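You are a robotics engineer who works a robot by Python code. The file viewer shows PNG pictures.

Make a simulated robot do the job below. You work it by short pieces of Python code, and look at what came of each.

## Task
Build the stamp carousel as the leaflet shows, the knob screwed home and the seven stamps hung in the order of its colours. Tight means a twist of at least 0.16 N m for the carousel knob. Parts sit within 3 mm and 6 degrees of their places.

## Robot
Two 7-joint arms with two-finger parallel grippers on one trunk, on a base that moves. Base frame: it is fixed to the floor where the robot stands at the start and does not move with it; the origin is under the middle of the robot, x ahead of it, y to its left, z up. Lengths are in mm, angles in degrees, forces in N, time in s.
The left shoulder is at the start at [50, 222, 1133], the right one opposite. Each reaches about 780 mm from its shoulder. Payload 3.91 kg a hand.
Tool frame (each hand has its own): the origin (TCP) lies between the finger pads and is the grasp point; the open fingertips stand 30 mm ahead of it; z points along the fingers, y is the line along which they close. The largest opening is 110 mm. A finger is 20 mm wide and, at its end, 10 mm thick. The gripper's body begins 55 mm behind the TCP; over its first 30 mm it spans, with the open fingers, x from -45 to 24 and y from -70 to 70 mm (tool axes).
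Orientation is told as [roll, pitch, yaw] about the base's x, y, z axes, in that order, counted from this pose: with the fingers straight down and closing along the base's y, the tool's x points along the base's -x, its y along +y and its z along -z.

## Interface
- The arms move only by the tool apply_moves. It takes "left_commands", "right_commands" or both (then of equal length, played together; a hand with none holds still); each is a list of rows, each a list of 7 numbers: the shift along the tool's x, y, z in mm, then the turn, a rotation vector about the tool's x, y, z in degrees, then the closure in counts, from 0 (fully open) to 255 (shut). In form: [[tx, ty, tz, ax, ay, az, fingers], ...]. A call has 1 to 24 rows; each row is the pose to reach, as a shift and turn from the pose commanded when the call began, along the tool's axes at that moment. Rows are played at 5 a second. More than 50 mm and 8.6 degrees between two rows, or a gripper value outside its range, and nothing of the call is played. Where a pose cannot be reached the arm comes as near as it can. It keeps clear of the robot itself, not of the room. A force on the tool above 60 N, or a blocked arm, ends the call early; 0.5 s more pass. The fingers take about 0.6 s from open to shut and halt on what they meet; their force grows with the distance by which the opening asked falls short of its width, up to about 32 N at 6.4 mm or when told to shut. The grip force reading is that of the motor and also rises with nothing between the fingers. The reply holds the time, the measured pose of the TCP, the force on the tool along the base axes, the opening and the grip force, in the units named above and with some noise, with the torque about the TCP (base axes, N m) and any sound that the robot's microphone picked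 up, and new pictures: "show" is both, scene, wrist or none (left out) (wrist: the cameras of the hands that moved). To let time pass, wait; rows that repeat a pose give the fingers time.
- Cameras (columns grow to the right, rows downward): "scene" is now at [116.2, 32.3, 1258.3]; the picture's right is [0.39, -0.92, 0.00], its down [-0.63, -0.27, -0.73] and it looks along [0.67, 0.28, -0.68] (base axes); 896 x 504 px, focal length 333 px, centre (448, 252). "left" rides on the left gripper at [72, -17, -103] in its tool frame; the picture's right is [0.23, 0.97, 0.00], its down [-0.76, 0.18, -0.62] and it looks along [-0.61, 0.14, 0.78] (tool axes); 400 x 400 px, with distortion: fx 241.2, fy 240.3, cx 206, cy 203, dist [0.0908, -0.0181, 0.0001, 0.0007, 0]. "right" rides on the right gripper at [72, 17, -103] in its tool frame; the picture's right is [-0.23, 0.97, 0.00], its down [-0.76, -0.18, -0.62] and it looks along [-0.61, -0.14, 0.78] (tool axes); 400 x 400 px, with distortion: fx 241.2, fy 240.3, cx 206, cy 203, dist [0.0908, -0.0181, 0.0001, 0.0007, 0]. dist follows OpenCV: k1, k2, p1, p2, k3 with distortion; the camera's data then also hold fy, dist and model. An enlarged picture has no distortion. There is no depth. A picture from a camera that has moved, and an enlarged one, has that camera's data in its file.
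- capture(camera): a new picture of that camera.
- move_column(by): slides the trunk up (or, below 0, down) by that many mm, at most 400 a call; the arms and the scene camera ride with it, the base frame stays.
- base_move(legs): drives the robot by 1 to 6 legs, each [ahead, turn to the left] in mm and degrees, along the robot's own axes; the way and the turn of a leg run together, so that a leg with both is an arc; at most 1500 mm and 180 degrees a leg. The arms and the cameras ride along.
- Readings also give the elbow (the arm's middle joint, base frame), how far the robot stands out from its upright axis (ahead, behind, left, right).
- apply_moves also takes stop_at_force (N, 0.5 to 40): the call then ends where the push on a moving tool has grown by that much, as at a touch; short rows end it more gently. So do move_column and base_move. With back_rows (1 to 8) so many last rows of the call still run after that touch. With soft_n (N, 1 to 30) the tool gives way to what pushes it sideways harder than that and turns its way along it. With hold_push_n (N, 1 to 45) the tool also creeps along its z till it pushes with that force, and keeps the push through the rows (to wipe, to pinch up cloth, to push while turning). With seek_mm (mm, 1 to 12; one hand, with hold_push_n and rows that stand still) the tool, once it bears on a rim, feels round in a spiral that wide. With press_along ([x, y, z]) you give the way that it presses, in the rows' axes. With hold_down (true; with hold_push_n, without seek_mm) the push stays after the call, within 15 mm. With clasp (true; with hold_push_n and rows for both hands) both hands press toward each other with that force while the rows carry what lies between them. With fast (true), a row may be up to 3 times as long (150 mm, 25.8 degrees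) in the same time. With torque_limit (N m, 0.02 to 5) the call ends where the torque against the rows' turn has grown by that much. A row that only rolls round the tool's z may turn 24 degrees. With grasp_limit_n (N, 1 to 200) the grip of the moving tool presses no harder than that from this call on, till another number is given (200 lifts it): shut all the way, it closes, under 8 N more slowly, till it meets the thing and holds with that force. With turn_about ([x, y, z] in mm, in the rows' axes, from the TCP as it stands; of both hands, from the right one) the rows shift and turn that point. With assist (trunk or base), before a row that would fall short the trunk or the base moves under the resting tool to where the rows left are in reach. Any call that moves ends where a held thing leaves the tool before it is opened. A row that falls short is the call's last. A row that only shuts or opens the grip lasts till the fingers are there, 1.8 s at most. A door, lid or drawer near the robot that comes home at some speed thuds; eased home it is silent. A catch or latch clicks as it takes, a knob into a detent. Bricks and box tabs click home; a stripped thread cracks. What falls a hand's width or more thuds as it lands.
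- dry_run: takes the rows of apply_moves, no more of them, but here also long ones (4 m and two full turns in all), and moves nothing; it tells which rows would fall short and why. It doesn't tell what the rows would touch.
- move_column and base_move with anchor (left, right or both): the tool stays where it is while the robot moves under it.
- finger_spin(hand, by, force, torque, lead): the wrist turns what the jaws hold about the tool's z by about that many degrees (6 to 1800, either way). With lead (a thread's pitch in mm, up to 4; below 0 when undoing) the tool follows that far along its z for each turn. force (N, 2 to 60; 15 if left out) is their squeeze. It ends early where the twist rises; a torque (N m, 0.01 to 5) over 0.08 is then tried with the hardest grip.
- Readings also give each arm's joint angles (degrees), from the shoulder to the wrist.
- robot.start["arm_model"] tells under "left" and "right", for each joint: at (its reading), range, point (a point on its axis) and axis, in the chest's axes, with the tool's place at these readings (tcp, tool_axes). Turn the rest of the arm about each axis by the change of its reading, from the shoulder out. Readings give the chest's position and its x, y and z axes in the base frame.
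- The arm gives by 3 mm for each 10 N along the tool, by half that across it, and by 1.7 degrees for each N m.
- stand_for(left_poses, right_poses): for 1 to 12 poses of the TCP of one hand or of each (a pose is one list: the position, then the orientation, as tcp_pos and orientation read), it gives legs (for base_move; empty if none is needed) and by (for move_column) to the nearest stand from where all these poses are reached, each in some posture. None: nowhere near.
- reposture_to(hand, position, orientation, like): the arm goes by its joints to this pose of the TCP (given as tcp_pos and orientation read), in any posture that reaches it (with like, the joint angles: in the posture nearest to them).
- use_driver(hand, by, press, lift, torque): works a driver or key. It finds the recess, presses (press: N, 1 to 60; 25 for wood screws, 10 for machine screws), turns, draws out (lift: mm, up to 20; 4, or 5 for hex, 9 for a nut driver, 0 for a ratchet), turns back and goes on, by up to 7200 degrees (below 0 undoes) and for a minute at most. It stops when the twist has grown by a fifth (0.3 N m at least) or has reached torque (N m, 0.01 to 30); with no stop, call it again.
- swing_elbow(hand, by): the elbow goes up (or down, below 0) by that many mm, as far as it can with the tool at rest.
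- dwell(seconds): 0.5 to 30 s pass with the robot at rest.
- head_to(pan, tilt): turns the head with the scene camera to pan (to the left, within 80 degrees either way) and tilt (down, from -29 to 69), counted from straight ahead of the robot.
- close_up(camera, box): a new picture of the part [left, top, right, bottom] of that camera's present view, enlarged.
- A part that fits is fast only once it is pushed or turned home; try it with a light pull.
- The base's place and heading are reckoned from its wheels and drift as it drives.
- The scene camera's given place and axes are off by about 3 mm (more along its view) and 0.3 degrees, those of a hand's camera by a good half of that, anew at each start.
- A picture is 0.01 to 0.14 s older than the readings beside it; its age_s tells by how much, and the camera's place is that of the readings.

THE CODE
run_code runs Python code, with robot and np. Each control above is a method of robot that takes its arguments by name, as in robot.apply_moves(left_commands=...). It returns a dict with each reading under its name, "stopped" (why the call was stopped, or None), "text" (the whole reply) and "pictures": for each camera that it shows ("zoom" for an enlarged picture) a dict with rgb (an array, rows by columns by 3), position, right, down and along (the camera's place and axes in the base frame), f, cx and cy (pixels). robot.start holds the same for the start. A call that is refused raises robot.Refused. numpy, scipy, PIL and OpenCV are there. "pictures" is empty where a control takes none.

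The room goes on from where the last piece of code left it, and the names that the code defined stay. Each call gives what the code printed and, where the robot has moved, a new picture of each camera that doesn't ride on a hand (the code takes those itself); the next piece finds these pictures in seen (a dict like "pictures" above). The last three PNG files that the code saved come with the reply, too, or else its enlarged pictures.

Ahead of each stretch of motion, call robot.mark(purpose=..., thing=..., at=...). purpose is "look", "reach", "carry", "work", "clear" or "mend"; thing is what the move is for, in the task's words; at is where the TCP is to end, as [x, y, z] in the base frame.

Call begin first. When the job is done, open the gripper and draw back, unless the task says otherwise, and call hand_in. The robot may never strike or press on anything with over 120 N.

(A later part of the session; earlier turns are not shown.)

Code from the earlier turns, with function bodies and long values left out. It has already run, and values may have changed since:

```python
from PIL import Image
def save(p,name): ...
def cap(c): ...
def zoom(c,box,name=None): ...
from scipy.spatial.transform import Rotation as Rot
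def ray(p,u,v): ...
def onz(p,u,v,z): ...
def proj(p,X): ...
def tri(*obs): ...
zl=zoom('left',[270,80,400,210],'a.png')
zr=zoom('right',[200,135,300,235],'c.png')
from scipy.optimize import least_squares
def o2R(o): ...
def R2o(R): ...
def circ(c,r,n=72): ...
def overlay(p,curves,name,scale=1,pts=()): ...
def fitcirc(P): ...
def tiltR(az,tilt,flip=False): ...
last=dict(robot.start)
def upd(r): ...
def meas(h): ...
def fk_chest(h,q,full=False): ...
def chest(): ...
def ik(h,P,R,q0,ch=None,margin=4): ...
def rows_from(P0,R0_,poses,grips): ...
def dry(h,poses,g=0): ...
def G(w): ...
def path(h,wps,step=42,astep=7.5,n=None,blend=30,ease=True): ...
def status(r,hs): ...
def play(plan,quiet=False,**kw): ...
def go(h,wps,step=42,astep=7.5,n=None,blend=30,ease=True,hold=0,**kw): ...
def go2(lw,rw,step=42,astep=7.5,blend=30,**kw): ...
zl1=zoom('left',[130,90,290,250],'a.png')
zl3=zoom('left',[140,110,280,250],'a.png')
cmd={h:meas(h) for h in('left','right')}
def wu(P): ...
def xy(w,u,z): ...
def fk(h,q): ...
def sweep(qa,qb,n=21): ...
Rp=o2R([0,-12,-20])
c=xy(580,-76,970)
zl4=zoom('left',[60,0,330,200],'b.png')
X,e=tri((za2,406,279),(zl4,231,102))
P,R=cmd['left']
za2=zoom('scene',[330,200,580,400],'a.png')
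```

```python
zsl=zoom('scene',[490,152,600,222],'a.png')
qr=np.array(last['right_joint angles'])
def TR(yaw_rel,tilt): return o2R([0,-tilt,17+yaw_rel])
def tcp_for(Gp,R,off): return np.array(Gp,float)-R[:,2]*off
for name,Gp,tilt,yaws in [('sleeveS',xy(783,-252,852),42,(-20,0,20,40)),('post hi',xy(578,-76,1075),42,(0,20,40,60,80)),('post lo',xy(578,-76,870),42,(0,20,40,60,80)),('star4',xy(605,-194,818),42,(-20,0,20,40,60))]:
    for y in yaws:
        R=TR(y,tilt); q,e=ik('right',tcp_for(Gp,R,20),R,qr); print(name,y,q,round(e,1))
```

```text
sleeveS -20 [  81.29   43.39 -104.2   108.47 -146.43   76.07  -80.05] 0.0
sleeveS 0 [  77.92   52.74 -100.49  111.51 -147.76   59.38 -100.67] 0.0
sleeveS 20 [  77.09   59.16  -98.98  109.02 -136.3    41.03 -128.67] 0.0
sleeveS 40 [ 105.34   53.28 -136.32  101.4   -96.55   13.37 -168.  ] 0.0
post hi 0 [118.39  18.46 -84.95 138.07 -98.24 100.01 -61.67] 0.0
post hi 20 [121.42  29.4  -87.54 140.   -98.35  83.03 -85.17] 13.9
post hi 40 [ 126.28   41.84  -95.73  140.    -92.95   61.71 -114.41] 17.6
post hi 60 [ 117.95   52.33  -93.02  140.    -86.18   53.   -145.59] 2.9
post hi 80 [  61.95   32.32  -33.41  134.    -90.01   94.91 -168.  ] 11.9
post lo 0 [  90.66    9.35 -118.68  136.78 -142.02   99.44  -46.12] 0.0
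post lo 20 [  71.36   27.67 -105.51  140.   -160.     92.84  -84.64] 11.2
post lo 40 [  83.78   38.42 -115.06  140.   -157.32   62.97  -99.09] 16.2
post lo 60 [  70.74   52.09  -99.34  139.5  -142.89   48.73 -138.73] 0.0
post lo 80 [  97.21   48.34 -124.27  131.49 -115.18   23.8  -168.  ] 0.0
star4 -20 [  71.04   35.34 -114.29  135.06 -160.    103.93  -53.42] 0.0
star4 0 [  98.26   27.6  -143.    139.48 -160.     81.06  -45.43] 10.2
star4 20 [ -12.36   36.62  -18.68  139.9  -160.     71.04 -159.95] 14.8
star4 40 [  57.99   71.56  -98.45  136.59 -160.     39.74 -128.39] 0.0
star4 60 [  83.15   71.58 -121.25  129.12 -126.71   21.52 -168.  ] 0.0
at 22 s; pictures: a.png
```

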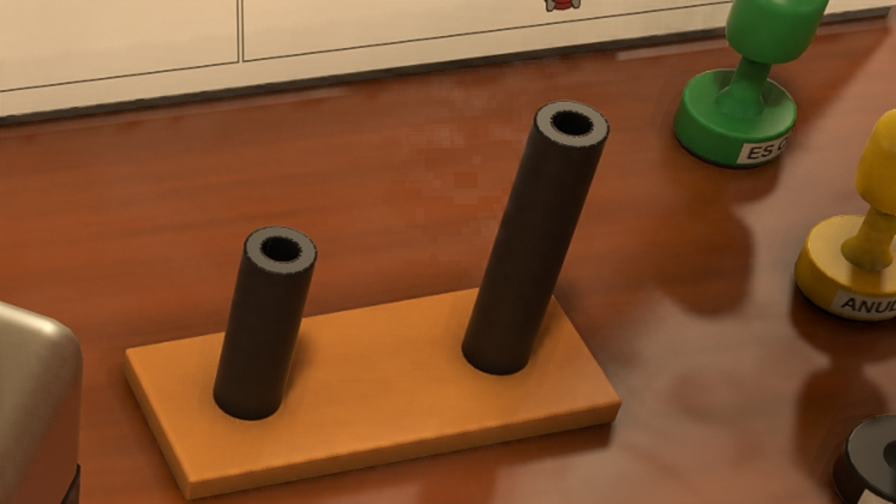

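```python
pr=cap('right'); pl=cap('left')
Image.fromarray(np.hstack([pl['rgb'],pr['rgb']])).resize((1600,800),Image.LANCZOS).save('a.png')
c=proj(pl,[635,-9,810])[0]; zl5=zoom('left',[c[0]-70,c[1]-70,c[0]+70,c[1]+70]); overlay(zl5,[],'b.png',2)
zs5=zoom('scene',[450,248,580,348],'c.png')
```

```text
at 22 s; pictures: a.png, b.png, c.png
```

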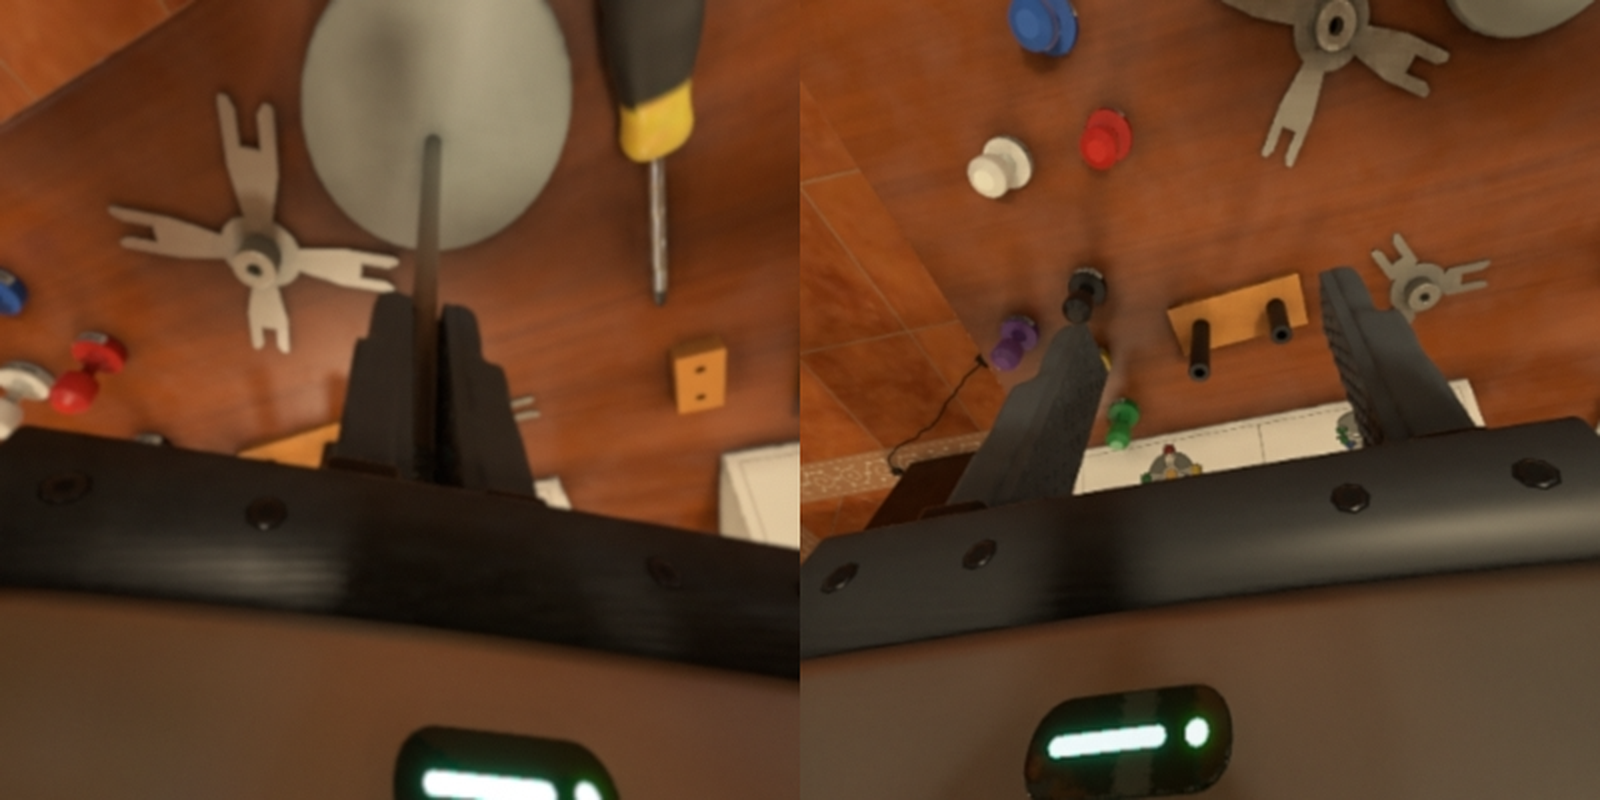

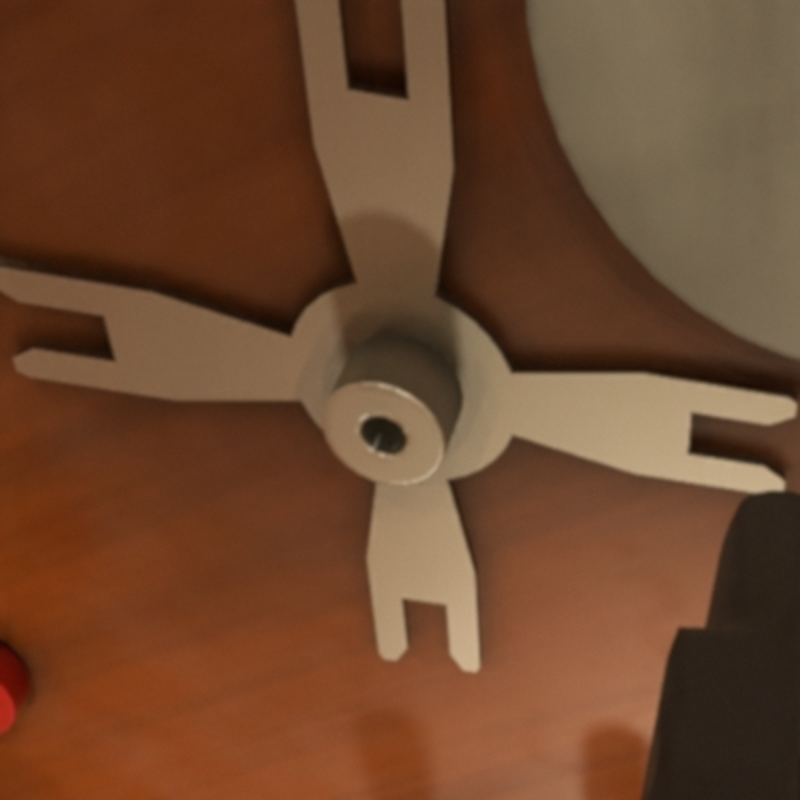

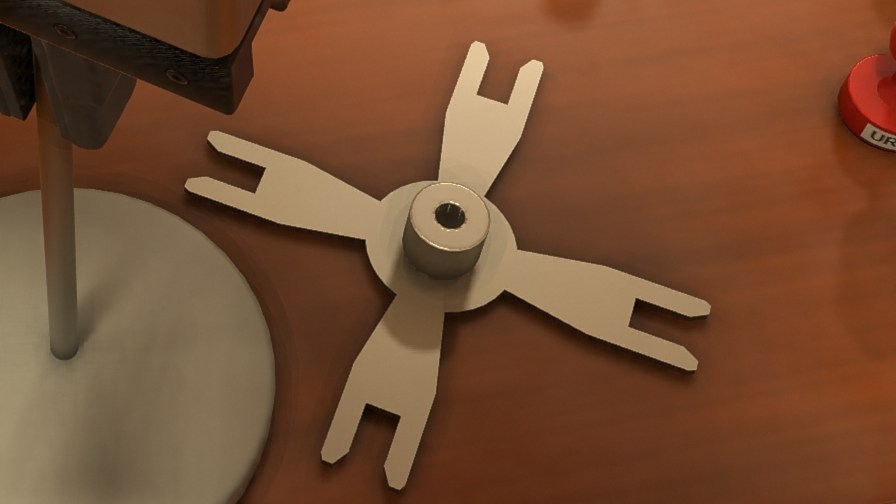

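```python
def h2(u,v,s=2): return ((u+0.5)/s-0.5,(v+0.5)/s-0.5)
for a,b in [((450,215),(383,435)),((266,168),(690,452)),((255,193),(692,413)),((477,95),(446,605)),((508,105),(403,599)),((637,298),(115,360)),((628,326),(104,316)),((366,403),(409,99)),((401,417),(349,88))]:
    X,e=tri((zs5,*a),(zl5,*h2(*b))); print(wu(X),e)
zr5=zoom('right',[175,120,265,210]); overlay(zr5,[],'a.png',2)
zr6=zoom('right',[70,35,190,155]); overlay(zr6,[],'b.png',2)
zs6=zoom('scene',[565,135,685,320],'c.png')
```

```text
[ 605.42 -194.8   823.25] [1.14, 1.14]
[ 644.92 -150.11  800.75] [1.07, 1.07]
[ 635.2  -144.08  802.96] [0.98, 0.98]
[ 658.37 -223.41  804.68] [0.88, 0.88]
[ 653.08 -232.21  804.35] [0.83, 0.83]
[ 577.55 -246.44  806.55] [1.26, 1.26]
[ 568.94 -240.14  807.41] [1.16, 1.16]
[ 558.82 -158.05  807.28] [1.16, 1.16]
[ 553.32 -166.86  806.64] [1.1, 1.1]
at 22 s; pictures: a.png, b.png, c.png
```

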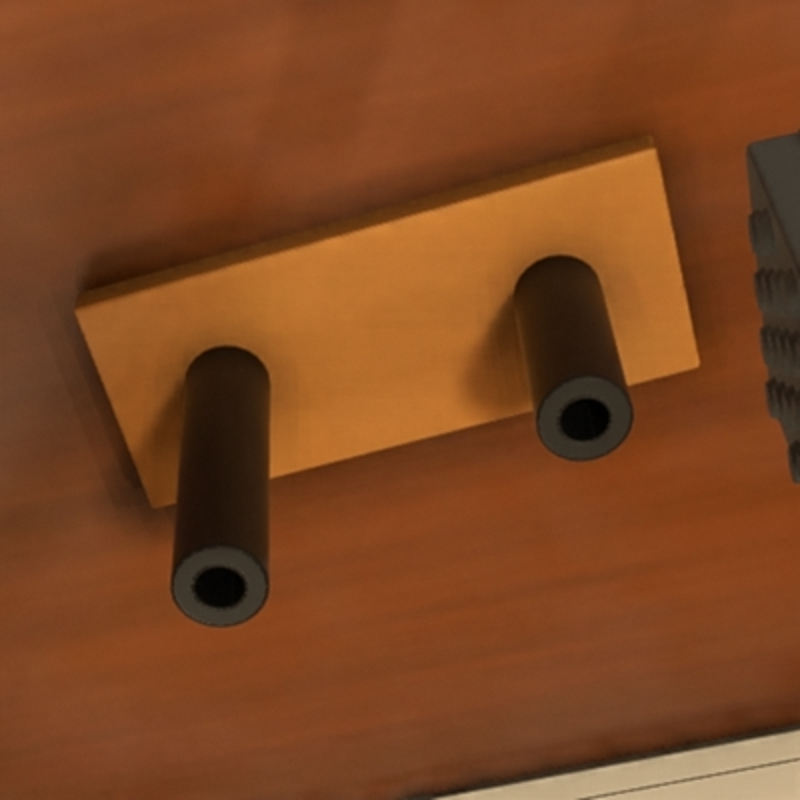

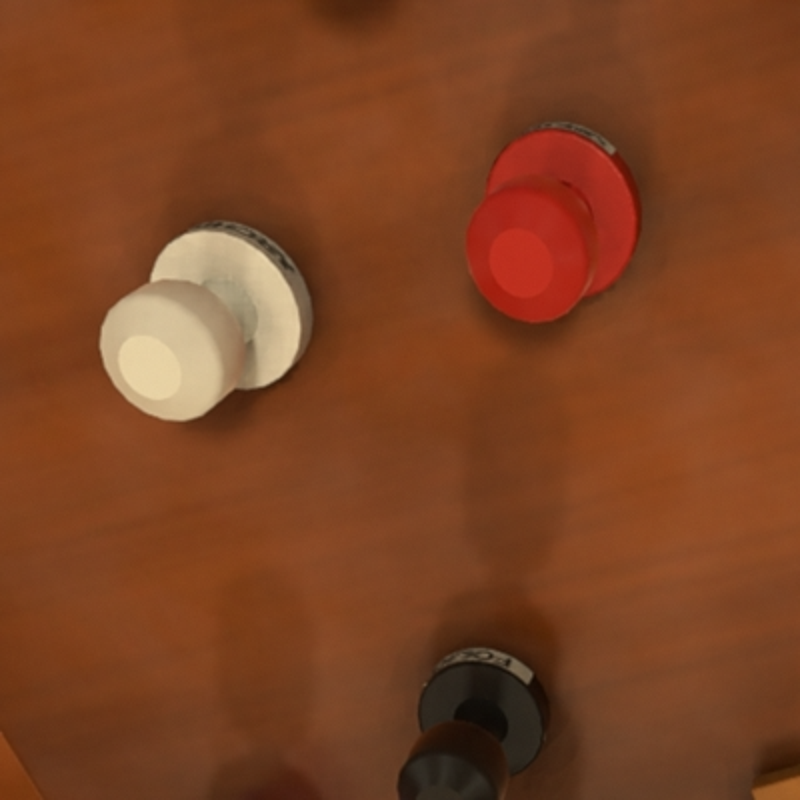

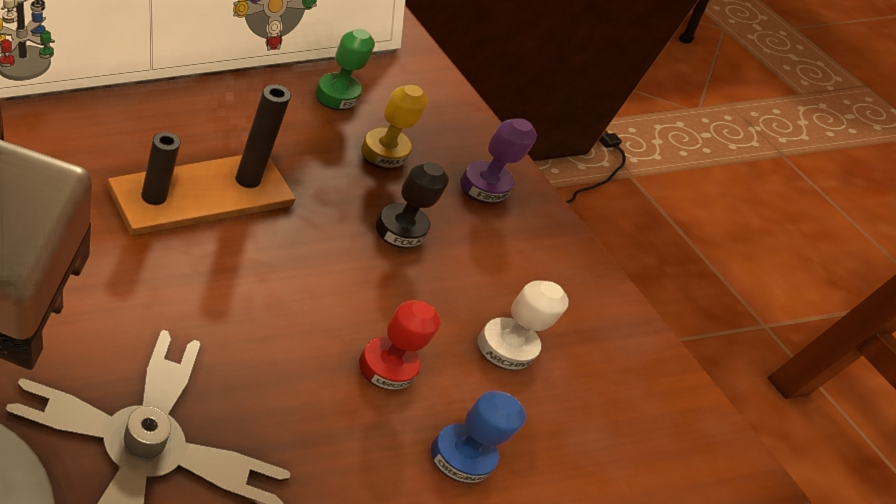

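```python
for n,a,b in [('S top',(zsl,281,249),(zr5,*h2(585,418))),('L top',(zsl,572,123),(zr5,*h2(220,586))),('board',(zsl,188,482),(zr5,*h2(656,149))),('board',(zsl,620,403),(zr5,*h2(76,307))),('board',(zsl,126,351),(zr5,*h2(699,365))),('red',(zs6,421,309),(zr6,*h2(521,263))),('white',(zs6,550,290),(zr6,*h2(149,367)))]:
    X,e=tri(a,b); print(n,wu(X),e)
for zt in (812,815,818): print(zt,wu(onz(zr5,*h2(555,298),zt)),wu(onz(zsl,247,395,zt)))
print(np.linalg.norm(onz(zr5,*h2(537,418),866)-onz(zr5,*h2(633,416),866)),np.linalg.norm(onz(zr5,*h2(559,418),866)-onz(zr5,*h2(611,416),866)))
```

```text
S top [ 790.36 -259.49  856.52] [2.27, 2.27]
L top [ 794.57 -329.32  882.18] [2.23, 2.23]
board [ 764.87 -236.15  804.75] [2.25, 2.25]
board [ 770.97 -354.85  807.05] [2.41, 2.41]
board [ 813.69 -233.1   805.31] [2.2, 2.2]
red [ 631.75 -356.06  856.96] [2.46, 2.46]
white [ 632.37 -434.13  857.19] [2.11, 2.11]
812 [ 786.26 -261.55  812.  ] [ 788.04 -256.    812.  ]
815 [ 784.69 -261.63  815.  ] [ 785.15 -254.59  815.  ]
818 [ 783.12 -261.71  818.  ] [ 782.27 -253.19  818.  ]
17.145656155324126 9.276866730989049
at 22 s; pictures: none, as the robot has not moved
```

```python
def RT(d,tilt=30): return o2R([0,tilt,17+d-180])
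P,R=cmd['left']
r=go('left',[(P+[0,0,-3.5],R,255)],n=1,hold=1)
robot.mark(purpose='clear',thing='carousel stand (base with post)',at=list(xy(600,95,1080)))
P,R=cmd['left']
r=go('left',[(P+[0,0,1.5],R,G(40))],n=2,ease=False,quiet=True)
Rpre=RT(15); Gs=xy(788,-260,846)
rw=[(xy(710,-285,1030),o2R([0,12,17-80]),G(55)),(tcp_for(Gs+[0,0,62],Rpre,20),Rpre,G(42))]
lw=[(P+[0,0,85],R,G(50)),(xy(600,95,1080),TR(-90,35),G(105))]
print(dry('right',[(w[0],w[1]) for w in rw]),dry('left',[(w[0],w[1]) for w in lw]))
```

```text
t 22.1 stopped: None
  left [577.5, 96.0, 970.6] [0.0, -12.0, -19.9] F [-1.5, 2.2, -6.9] M [0.02, -0.17, 0.05] w 7.7 gf 32.2 q [87.4, 12.7, -83.9, 116.7, 79.1, -91.2, 66.2]
  > left joints allow a turn about the tool's z of: [240.0, -110.0]
every row is in reach every row is in reach
at 25 s; pictures: scene
```

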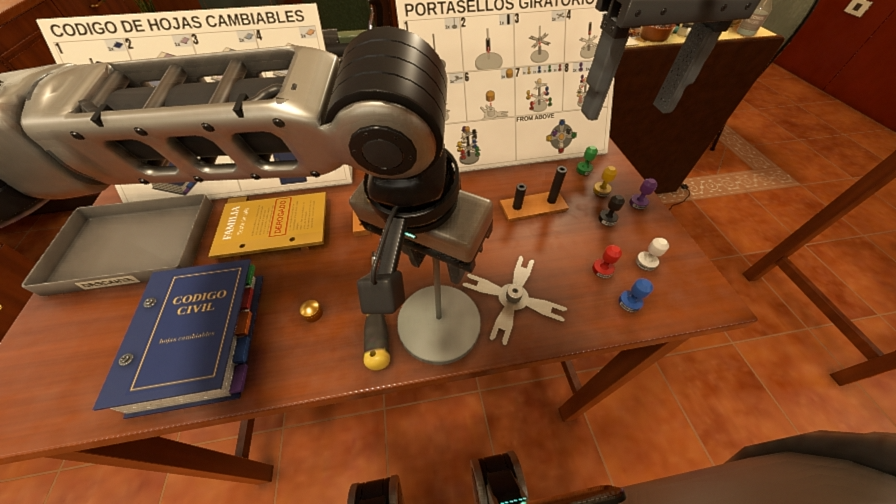

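```python
robot.mark(purpose='reach',thing='short sleeve',at=list(tcp_for(Gs,Rpre,20)))
r=play({'left':path('left',lw,step=35,blend=20),'right':path('right',rw,step=45,astep=8.0,blend=40)})
print(r['chest position'])
pr=cap('right'); pl=cap('left')
Image.fromarray(np.hstack([pl['rgb'],pr['rgb']])).resize((1600,800),Image.LANCZOS).save('a.png')
```

```text
t 30.0 stopped: None
  left [544.9, 265.1, 1078.0] [0.6, -35.0, -73.5] F [-0.1, 0.1, 0.1] M [-0.02, -0.01, -0.01] w 105.0 gf 0.1 q [75.0, 57.7, -50.5, 123.5, 112.3, -84.2, -22.7]
  right [821.0, -24.8, 926.8] [-0.2, 30.1, -147.9] F [0.1, 0.5, 0.0] M [0.02, -0.02, 0.0] w 42.4 gf 0.2 q [98.3, 54.3, -109.1, 105.4, -109.4, 53.2, 44.1]
  > left joints allow a turn about the tool's z of: [150.0, -200.0]
  > right joints allow a turn about the tool's z of: [130.0, -220.0]
[253.5, 36.8, 1134.9]
at 30 s; pictures: scene, a.png
```

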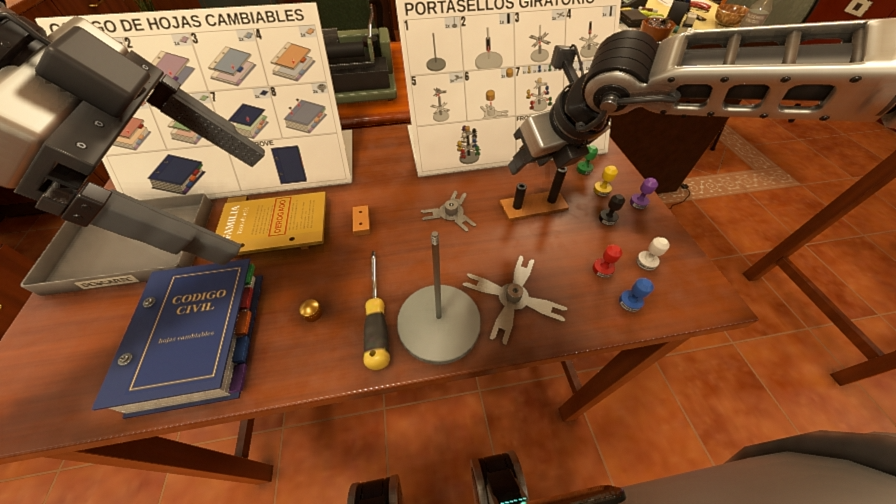

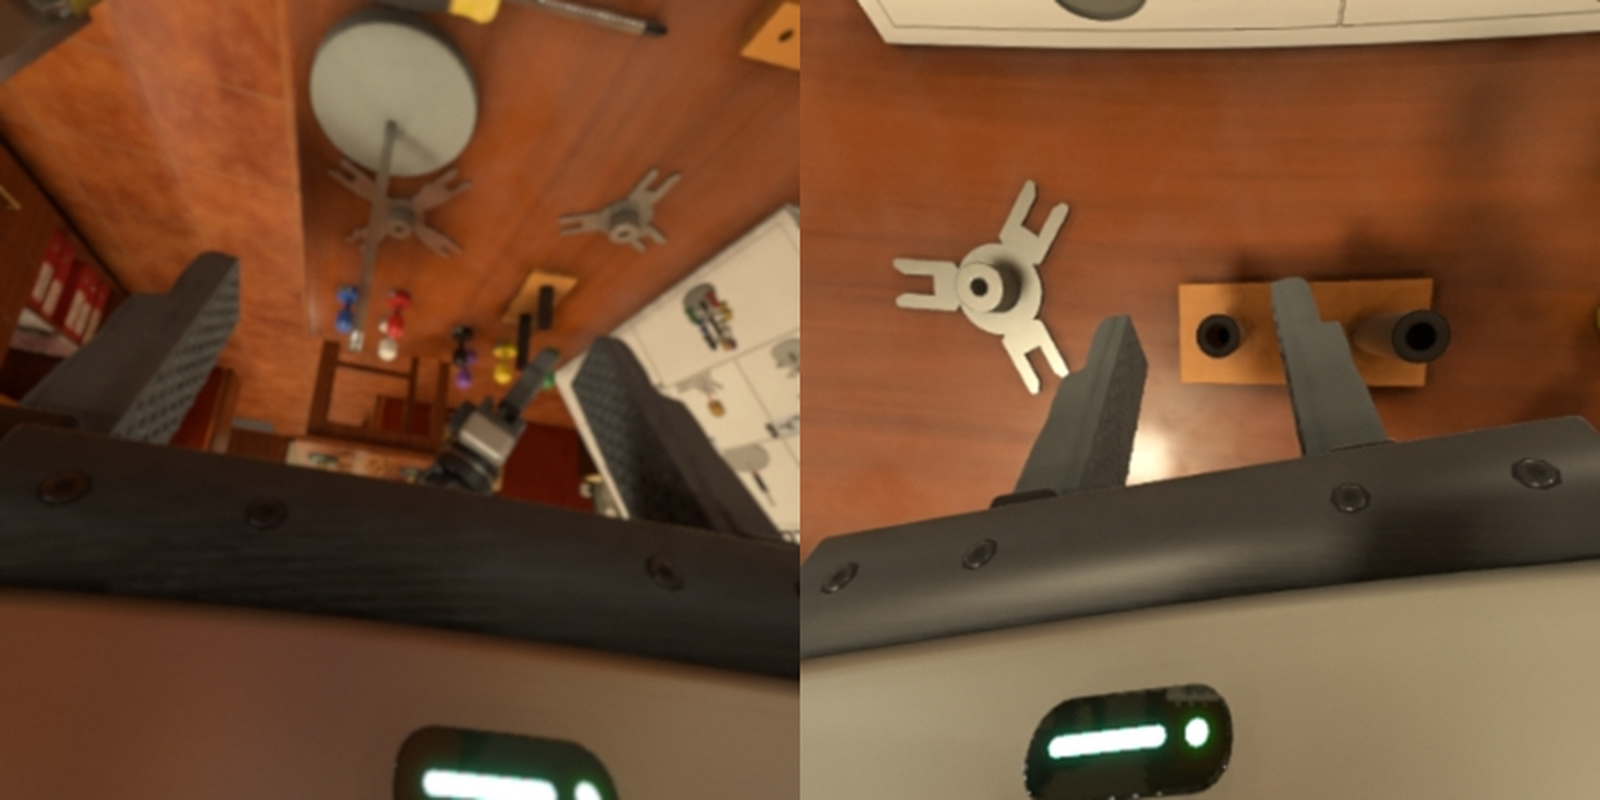

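```python
for c in ('right','scene'):
    A=np.array([np.concatenate([p['position'],np.array(p['along'])*1000]) for p in [cap(c) for i in range(8)]]); print(c,A.mean(0),A.std(0))
zr7=zoom('right',[180,95,340,255]); overlay(zr7,[],'a.png',2)
zr8=zoom('right',[35,85,150,200]); overlay(zr8,[],'b.png',2)
zs7=zoom('scene',[410,120,590,240],'c.png')
```

```text
right [ 840.3  -33.7 1052.6 -190.1   50.7 -980.4] [0. 0. 0. 0. 0. 0.]
scene [ 366.1   58.3 1248.1  612.1   75.9 -787.1] [0. 0. 0. 0. 0. 0.]
at 30 s; pictures: a.png, b.png, c.png
```

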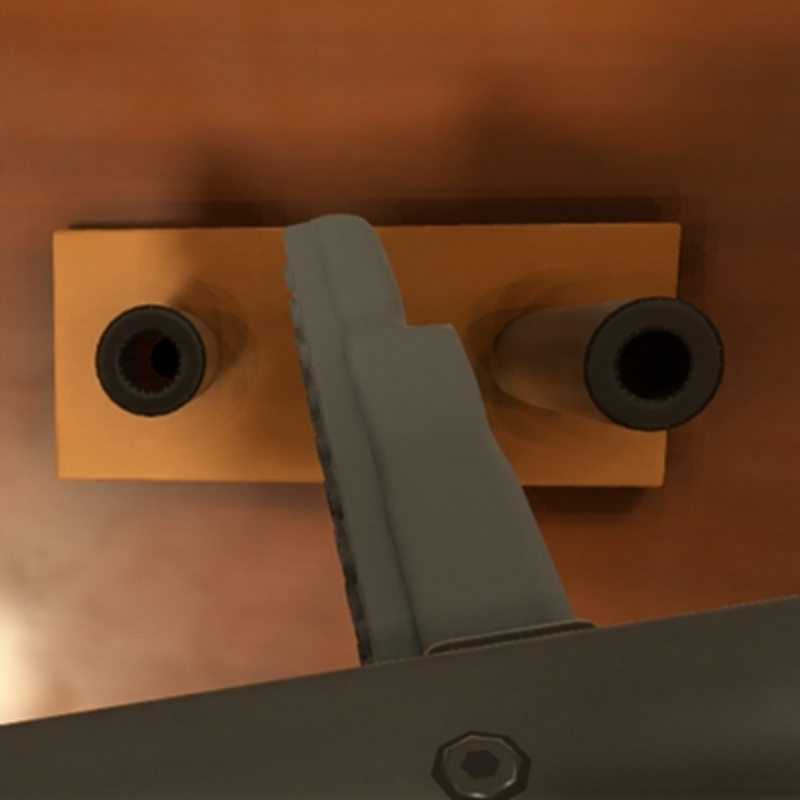

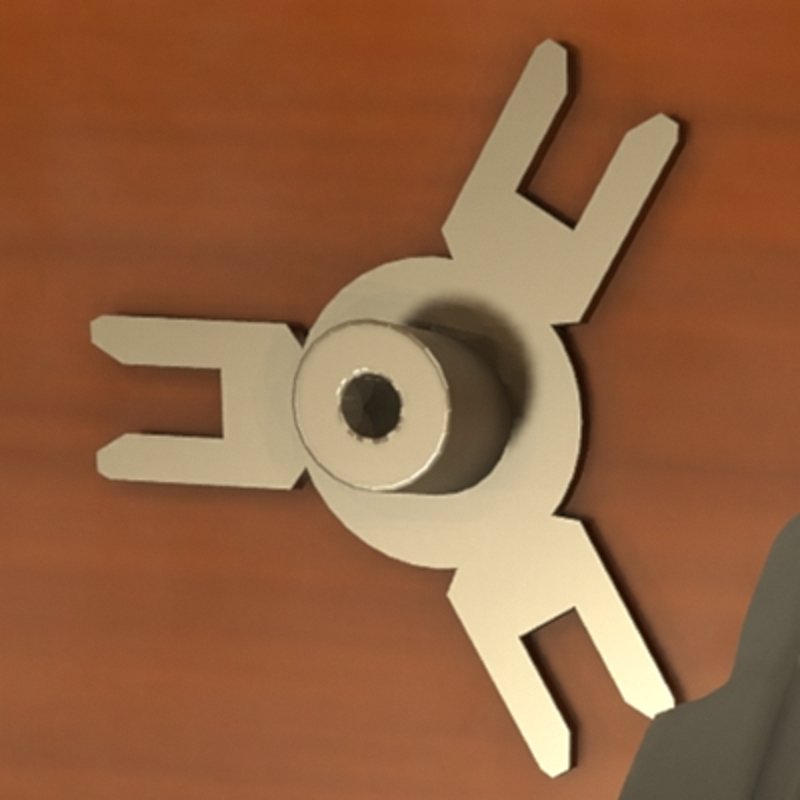

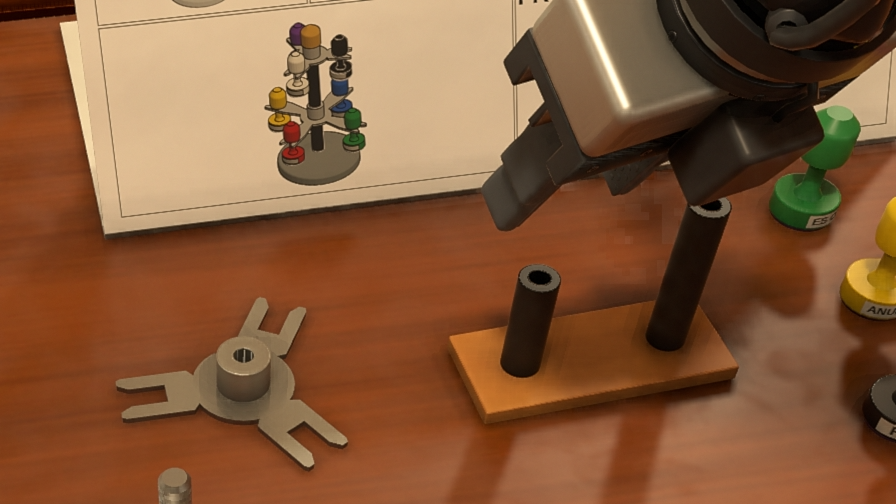

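```python
OBS=[]
def ob(cam,p,s,**pts):
    q={k:v for k,v in p.items() if k!='rgb'}
    for n,uv in pts.items(): OBS.append((cam,q,*(h2(*uv,s) if s!=1 else uv),n))
ob('scene',zsl,1,St=(281,249),Lt=(572,123),bNL=(188,482),bNR=(620,403),bFL=(126,351))
ob('right',zr5,2,St=(585,418),Lt=(220,586),bNL=(656,149),bNR=(76,307),bFL=(699,365),bFR=(152,507))
ob('right',zr7,2,St=(150,360),Lt=(654,363),bNL=(59,478),bNR=(663,486),bFL=(53,232),bFR=(681,224))
ob('scene',zs7,1,St=(540,277),bNL=(487,413),bNR=(738,367),bFL=(449,337),h3=(243,355),s3a=(163,386),s3b=(165,402),s3c=(303,422),s3d=(288,432))
ob('right',zr8,2,h3=(371,405),s3a=(220,368),s3b=(223,438),s3c=(576,607),s3d=(520,637))
ob('scene',zs6,1,red=(421,309),white=(550,290)); ob('right',zr6,2,red=(521,263),white=(149,367))
nm=['h4']+['s4'+c for c in 'abcdefgh']
prs=[((450,215),(383,435)),((266,168),(690,452)),((255,193),(692,413)),((477,95),(446,605)),((508,105),(403,599)),((637,298),(115,360)),((628,326),(104,316)),((366,403),(409,99)),((401,417),(349,88))]
ob('scene',zs5,1,**{n:a for n,(a,b) in zip(nm,prs)}); ob('left',zl5,2,**{n:b for n,(a,b) in zip(nm,prs)})
zl6=zoom('left',[145,35,255,190]); overlay(zl6,[],'a.png',2)
zs8=zoom('scene',[385,222,495,370],'b.png')
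zl7=zoom('left',[265,70,355,160]); overlay(zl7,[],'c.png',2)
```

```text
at 30 s; pictures: a.png, b.png, c.png
```

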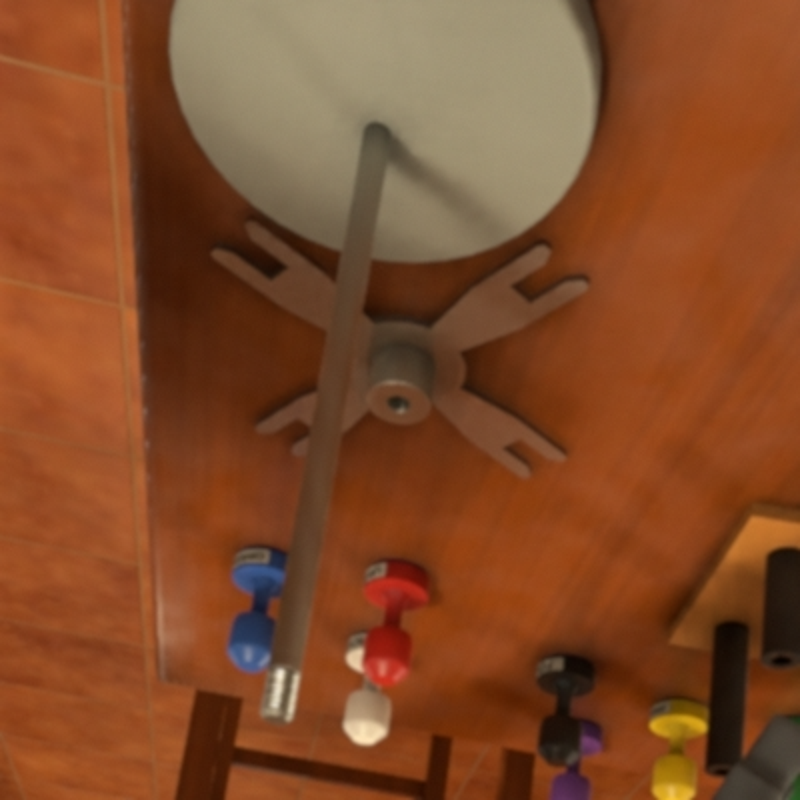

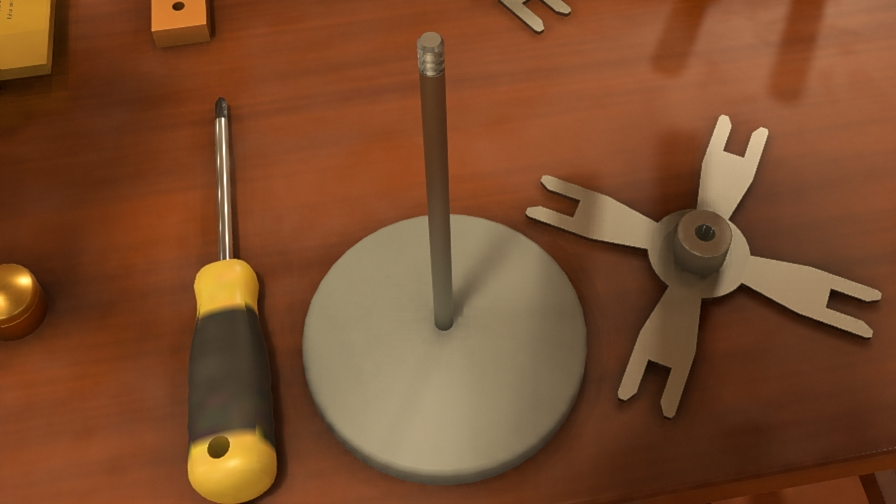

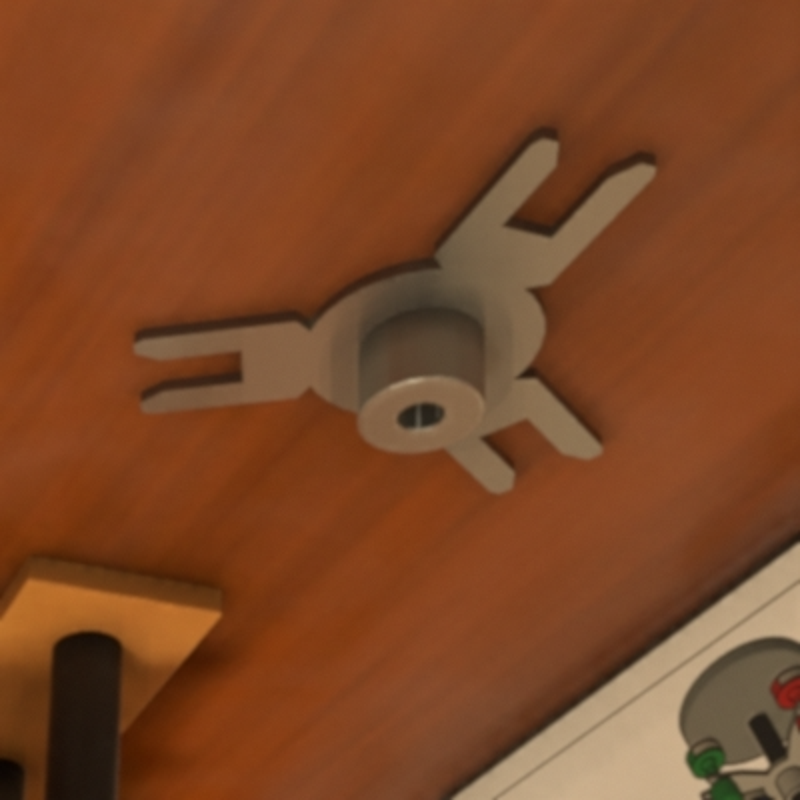

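```python
ob('left',zl6,2,h4=(398,405),ptop=(277,715),pfoot=(376,133))
ob('scene',zs8,1,h4=(705,233),ptop=(430,39),pfoot=(444,324))
ob('left',zl7,2,h3=(421,416),s3a=(552,236),s3b=(505,226),bNL=(30,578),bFL=(222,611))
CORR={c:np.zeros(6) for c in('scene','left','right')}
def corr(cam,p,x=None):
    x=CORR[cam] if x is None else x
    A=np.stack([p['right'],p['down'],p['along']],1); A2=A@Rot.from_rotvec(np.radians(x[3:])).as_matrix()
    q=dict(p); q['position']=np.array(p['position'])+A@x[:3]; q['right'],q['down'],q['along']=A2.T; return q
PTS={}
def bundle(verbose=True):
    names=sorted({o[4] for o in OBS if sum(1 for k in OBS if k[4]==o[4])>1}); ix={n:i for i,n in enumerate(names)}
    X0=np.array([tri(*[(o[1],o[2],o[3]) for o in OBS if o[4]==n])[0] for n in names])
    cams=['scene','left','right']; sig=np.array([[3,3,4,.3,.3,.3],[1.7,1.7,2.2,.17,.17,.17],[1.7,1.7,2.2,.17,.17,.17]])
    flat=[n for n in names if n[:2] in('s3','s4')]; brd=[n for n in names if n[0]=='b' and len(n)==3]
    def f(v):
        C=v[:18].reshape(3,6); X=v[18:].reshape(-1,3); res=[(C/sig).ravel()]
        for cam,p,u,vv,n in OBS:
            if n not in ix: continue
            o,d=ray(corr(cam,p,C[cams.index(cam)]),u,vv); e=X[ix[n]]-o; res.append((e-d*(e@d))/0.4)
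        for grp in (flat,brd):
            z=np.array([X[ix[n],2] for n in grp]); res.append((z-z.mean())/0.2)
        if 'ptop' in ix: res.append((X[ix['ptop'],:2]-X[ix['pfoot'],:2])/0.5)
        if 'h4' in ix and 'h3' in ix: res.append([(X[ix['h4'],2]-X[ix['h3'],2])/0.3])
        return np.concatenate(res)
    s=least_squares(f,np.concatenate([np.zeros(18),X0.ravel()]))
    for i,c in enumerate(cams): CORR[c]=s.x[6*i:6*i+6]
    for n in names: PTS[n]=s.x[18+3*ix[n]:21+3*ix[n]]
    if verbose:
        print('rms',np.sqrt((s.fun**2).mean()),'max',np.abs(s.fun).max()); print(CORR)
        for n in names: print(n,wu(PTS[n]))
bundle()
```

```text
rms 0.3957022813370219 max 1.5835072376226178
{'scene': array([ 3.07, -1.03, -2.73, -0.14, -0.  ,  0.07]), 'left': array([-2.69,  1.12,  2.57, -0.  , -0.16, -0.11]), 'right': array([ 2.05,  2.2 , -2.6 ,  0.06, -0.13, -0.02])}
Lt [ 792.33 -329.44  885.66]
St [ 787.73 -259.87  860.82]
bFL [ 810.77 -233.47  809.75]
bFR [ 818.66 -352.67  809.78]
bNL [ 761.8  -236.79  809.77]
bNR [ 769.33 -355.5   809.8 ]
h3 [ 802.66 -136.65  822.49]
h4 [ 605.5  -198.79  822.59]
pfoot [580.49 -78.6  825.62]
ptop [ 580.91  -78.57 1003.54]
red [ 630.38 -356.69  859.16]
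s3a [ 807.52 -101.44  805.08]
s3b [ 797.39 -101.28  805.13]
s3c [ 775.03 -158.57  805.06]
s3d [ 769.96 -150.32  805.18]
s4a [ 642.05 -152.26  805.11]
s4b [ 633.68 -146.98  805.12]
s4c [ 657.76 -226.88  805.13]
s4d [ 652.3  -235.51  805.12]
s4e [ 577.77 -251.14  805.12]
s4f [ 569.43 -245.3   805.14]
s4g [ 559.25 -162.42  805.12]
s4h [ 553.5  -171.07  805.11]
white [ 631.41 -435.82  857.94]
at 30 s; pictures: none, as the robot has not moved
```

```python
MP={'left':[],'right':[]}
def addmount(h,p,P,R):
    A=np.stack([p['right'],p['down'],p['along']],1); MP[h].append((R.T@(np.array(p['position'])-P),R.T@A))
addmount('right',zr,np.array(robot.start['right_tcp_pos']),o2R(robot.start['right_orientation']))
addmount('left',zl,np.array(robot.start['left_tcp_pos']),o2R(robot.start['left_orientation']))
addmount('right',zr5,np.array([709.35,-82.45,1099.45]),o2R([-0.1,0.2,17.0]))
addmount('left',zl1,np.array([436.6,611.3,1050.5]),o2R([-0.1,0.1,15.1]))
addmount('left',zl3,np.array([497.7,585.0,969.5]),o2R([0.2,-12.1,25.0]))
addmount('left',zl4,np.array([576.9,95.0,993.0]),o2R([-0.2,-11.9,-19.9]))
addmount('left',zl5,np.array([578.7,96.1,970.4]),o2R([-0.2,-11.9,-19.9]))
def pose(h,add=True):
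    p=cap(h)
    if add: addmount(h,p,*meas(h))
    t=np.mean([m[0] for m in MP[h]],0); M=Rot.from_matrix([m[1] for m in MP[h]]).mean().as_matrix()
    A=Rot.from_matrix(np.stack([p['right'],p['down'],p['along']],1)).as_matrix(); R=A@M.T
    return np.array(p['position'])-R@t,R
for h in MP:
    P,R=pose(h); print(h,P,R2o(R),cmd[h][0],R2o(cmd[h][1])); print(np.array([m[0] for m in MP[h]]))
# fingertips drawn into the corrected right picture
def fingers(P,R,w):
    out=[]
    for sy in(-1,1): out.append(np.array([P+R@[x,sy*w/2,z] for x,z in[(10,-20),(10,30),(-10,30),(-10,-20)]]))
    return out
P,R=pose('right',False)
z=zoom('right',[120,110,290,280]); overlay(corr('right',z),fingers(P,R,42.4),'a.png',2,pts=[PTS['St']])
```

```text
left [ 545.86  265.62 1080.5 ] [  0.52 -35.12 -73.41] [ 546.01  266.27 1080.  ] [  0. -35. -73.]
[[  73.5   -17.2  -101.3 ]
 [  73.41  -17.09 -103.94]
 [  74.55  -15.38 -104.2 ]
 [  73.75  -17.62 -103.47]
 [  74.06  -17.98 -103.94]
 [  72.58  -15.79 -105.81]]
right [821.21 -25.5  926.53] [  -0.25   30.02 -148.05] [821.1  -23.55 925.32] [   0.   30. -148.]
[[  73.4    18.1  -102.9 ]
 [  73.48   14.28 -103.92]
 [  73.14   17.44 -103.07]]
at 30 s; pictures: a.png
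```

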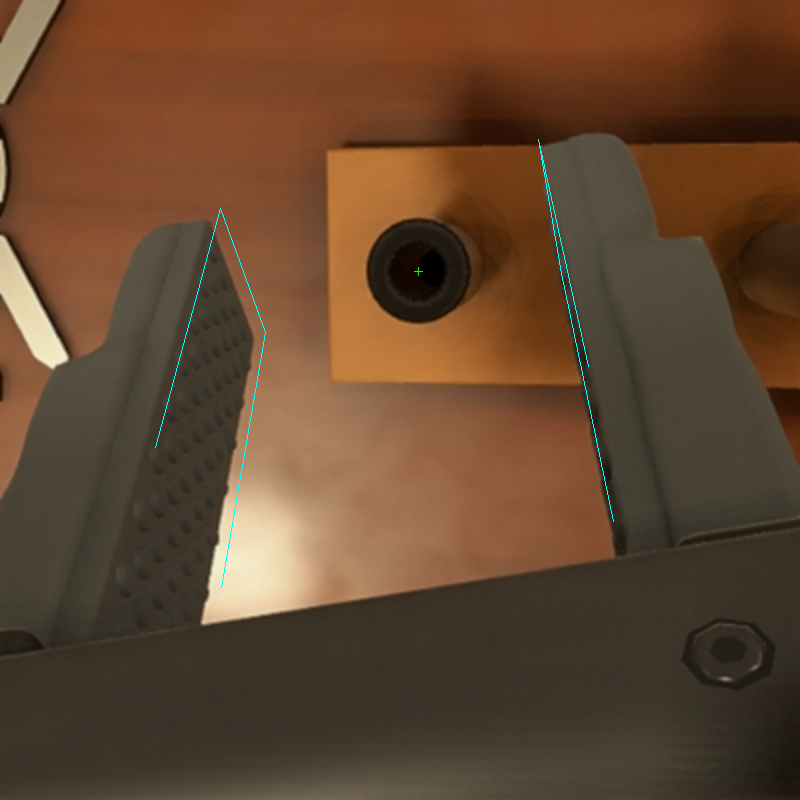

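```python
def sync(h,add=True):
    cmd[h]=pose(h,add); return cmd[h]
sync('right',False); sync('left',False)
Gs=PTS['St']-[0,0,10]
robot.mark(purpose='reach',thing='short sleeve',at=list(tcp_for(Gs,Rpre,20)))
r=go('right',[(tcp_for(Gs,Rpre,20),Rpre,G(32))],step=22)
P,R=pose('right'); print(P-cmd['right'][0],R2o(R))
z=zoom('right',[150,130,250,230]); zc=corr('right',z); overlay(zc,fingers(P,R,32)+[circ(PTS['St'],8.8)],'a.png',2,pts=[P+R[:,2]*20+[0,0,10]])
zs9=zoom('scene',[470,150,590,230],'b.png')
```

```text
t 31.4 stopped: None
  right [820.2, -22.6, 867.5] [-0.3, 30.0, -148.0] F [0.5, 0.0, -0.1] M [0.02, 0.03, 0.01] w 31.8 gf 0.1 q [90.6, 52.3, -110.5, 102.6, -117.3, 47.7, 48.2]
  > right joints allow a turn about the tool's z of: [130.0, -230.0]
[-1.13  0.46 -1.07] [  -0.32   30.09 -148.04]
at 31 s; pictures: scene, a.png, b.png
```

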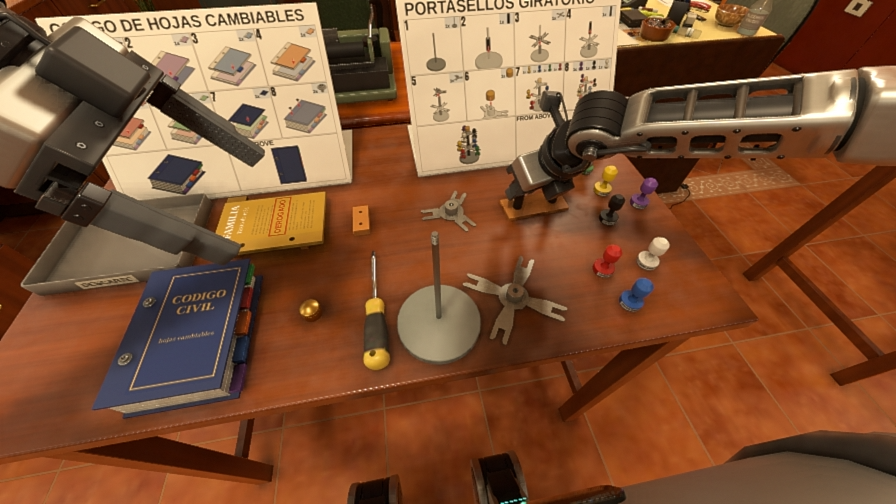

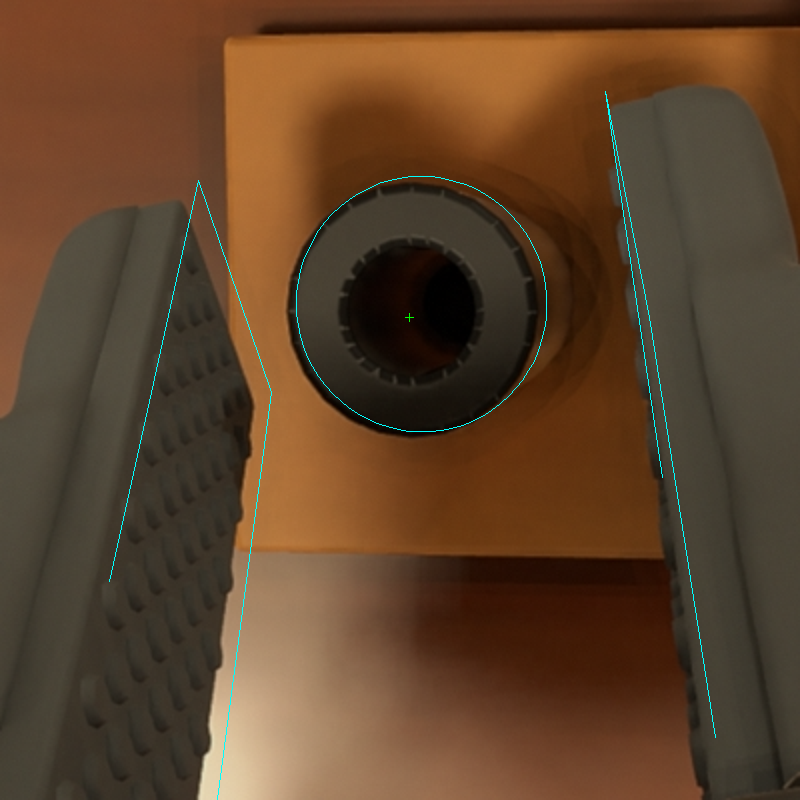

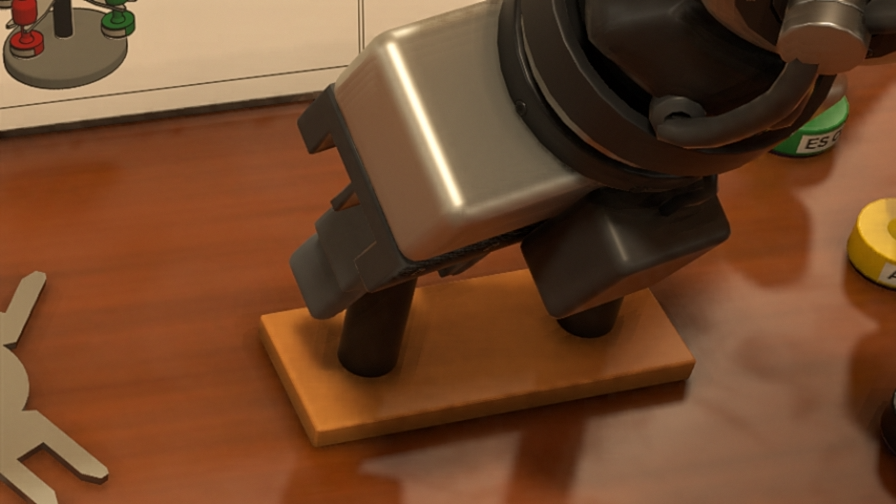

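```python
ob('right',z,2,St=(412,310)); 
P,R=cmd['right']
r=go('right',[(P,R,255)],n=1,hold=1)
z=zoom('right',[150,130,250,230]); overlay(z,[],'a.png',2); zheld0=z
post=PTS['ptop'].copy()
Rins=RT(80)
P,R=sync('right')
robot.mark(purpose='carry',thing='short sleeve',at=list(tcp_for([post[0],post[1],873],Rins,20)))
wp=[(P+[0,0,75],R,255),(tcp_for(post+[0,0,75]+xy(45,-40,0),RT(70),20),RT(70),255),(tcp_for(post+[0,0,52],Rins,20),Rins,255)]
print(dry('right',[(w[0],w[1]) for w in wp]+[(tcp_for([post[0],post[1],873],Rins,20),Rins)],255))
```

```text
t 32.1 stopped: None
  right [819.9, -23.1, 869.3] [-0.3, 30.0, -148.0] F [0.1, 0.5, 0.6] M [0.0, 0.02, -0.03] w 16.6 gf 31.9 q [90.7, 52.3, -110.4, 102.7, -117.2, 47.8, 48.1]
  > right joints allow a turn about the tool's z of: [130.0, -230.0]
every row is in reach
at 32 s; pictures: scene, a.png
```

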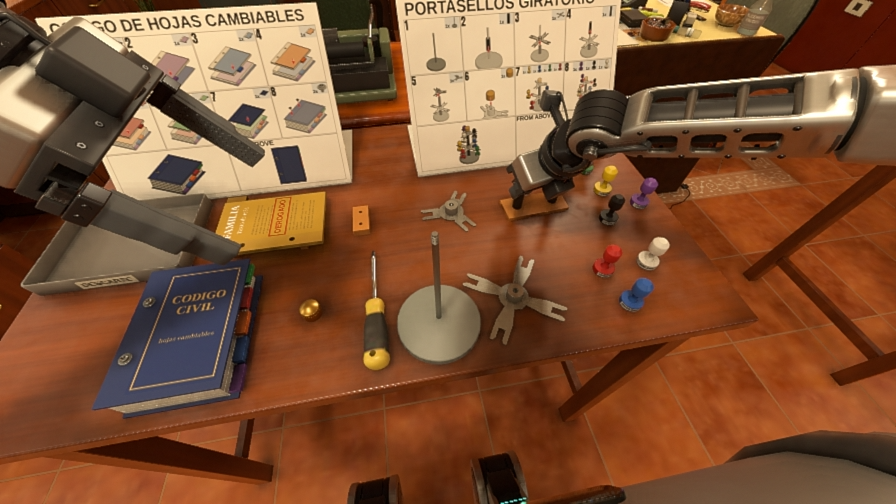

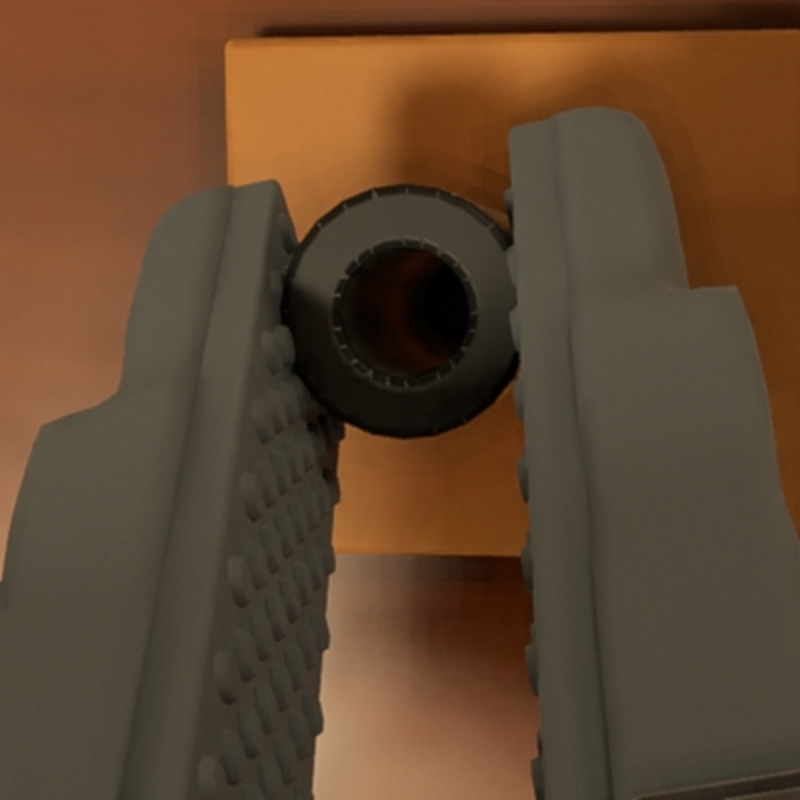

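```python
r=go('right',wp,step=36,blend=20)
P,R=pose('right'); print(P-cmd['right'][0],R2o(R))
def zat(cam,X,half,name=None,s=None):
    p=cap(cam); c=proj(corr(cam,p),X)[0]
    w,hh=p['rgb'].shape[1],p['rgb'].shape[0]
    hx=half*(16/9 if cam=='scene' else 1)
    x0=np.clip(c[0]-hx,0,w-2*hx); y0=np.clip(c[1]-half,0,hh-2*half)
    z=zoom(cam,[x0,y0,x0+2*hx,y0+2*half]); z=corr(cam,z)
    if name: overlay(z,[],name,s or (1 if cam=='scene' else 2))
    return z
zS=zat('scene',post+[0,0,25],42,'a.png'); zL=zat('left',post+[0,0,25],36,'b.png'); zR=zat('right',post+[0,0,40],40,'c.png')
```

```text
t 35.1 stopped: None
  right [579.2, 85.3, 1071.1] [0.4, 29.9, -82.7] F [-0.1, 0.4, 0.4] M [0.02, 0.01, 0.02] w 16.6 gf 31.7 q [111.9, 46.7, -90.7, 128.9, -70.4, 62.6, 2.8]
  > right joints allow a turn about the tool's z of: [220.0, -180.0]
[-1.11 -1.54 -1.15] [  0.26  29.85 -82.67]
at 35 s; pictures: scene, a.png, b.png, c.png
```

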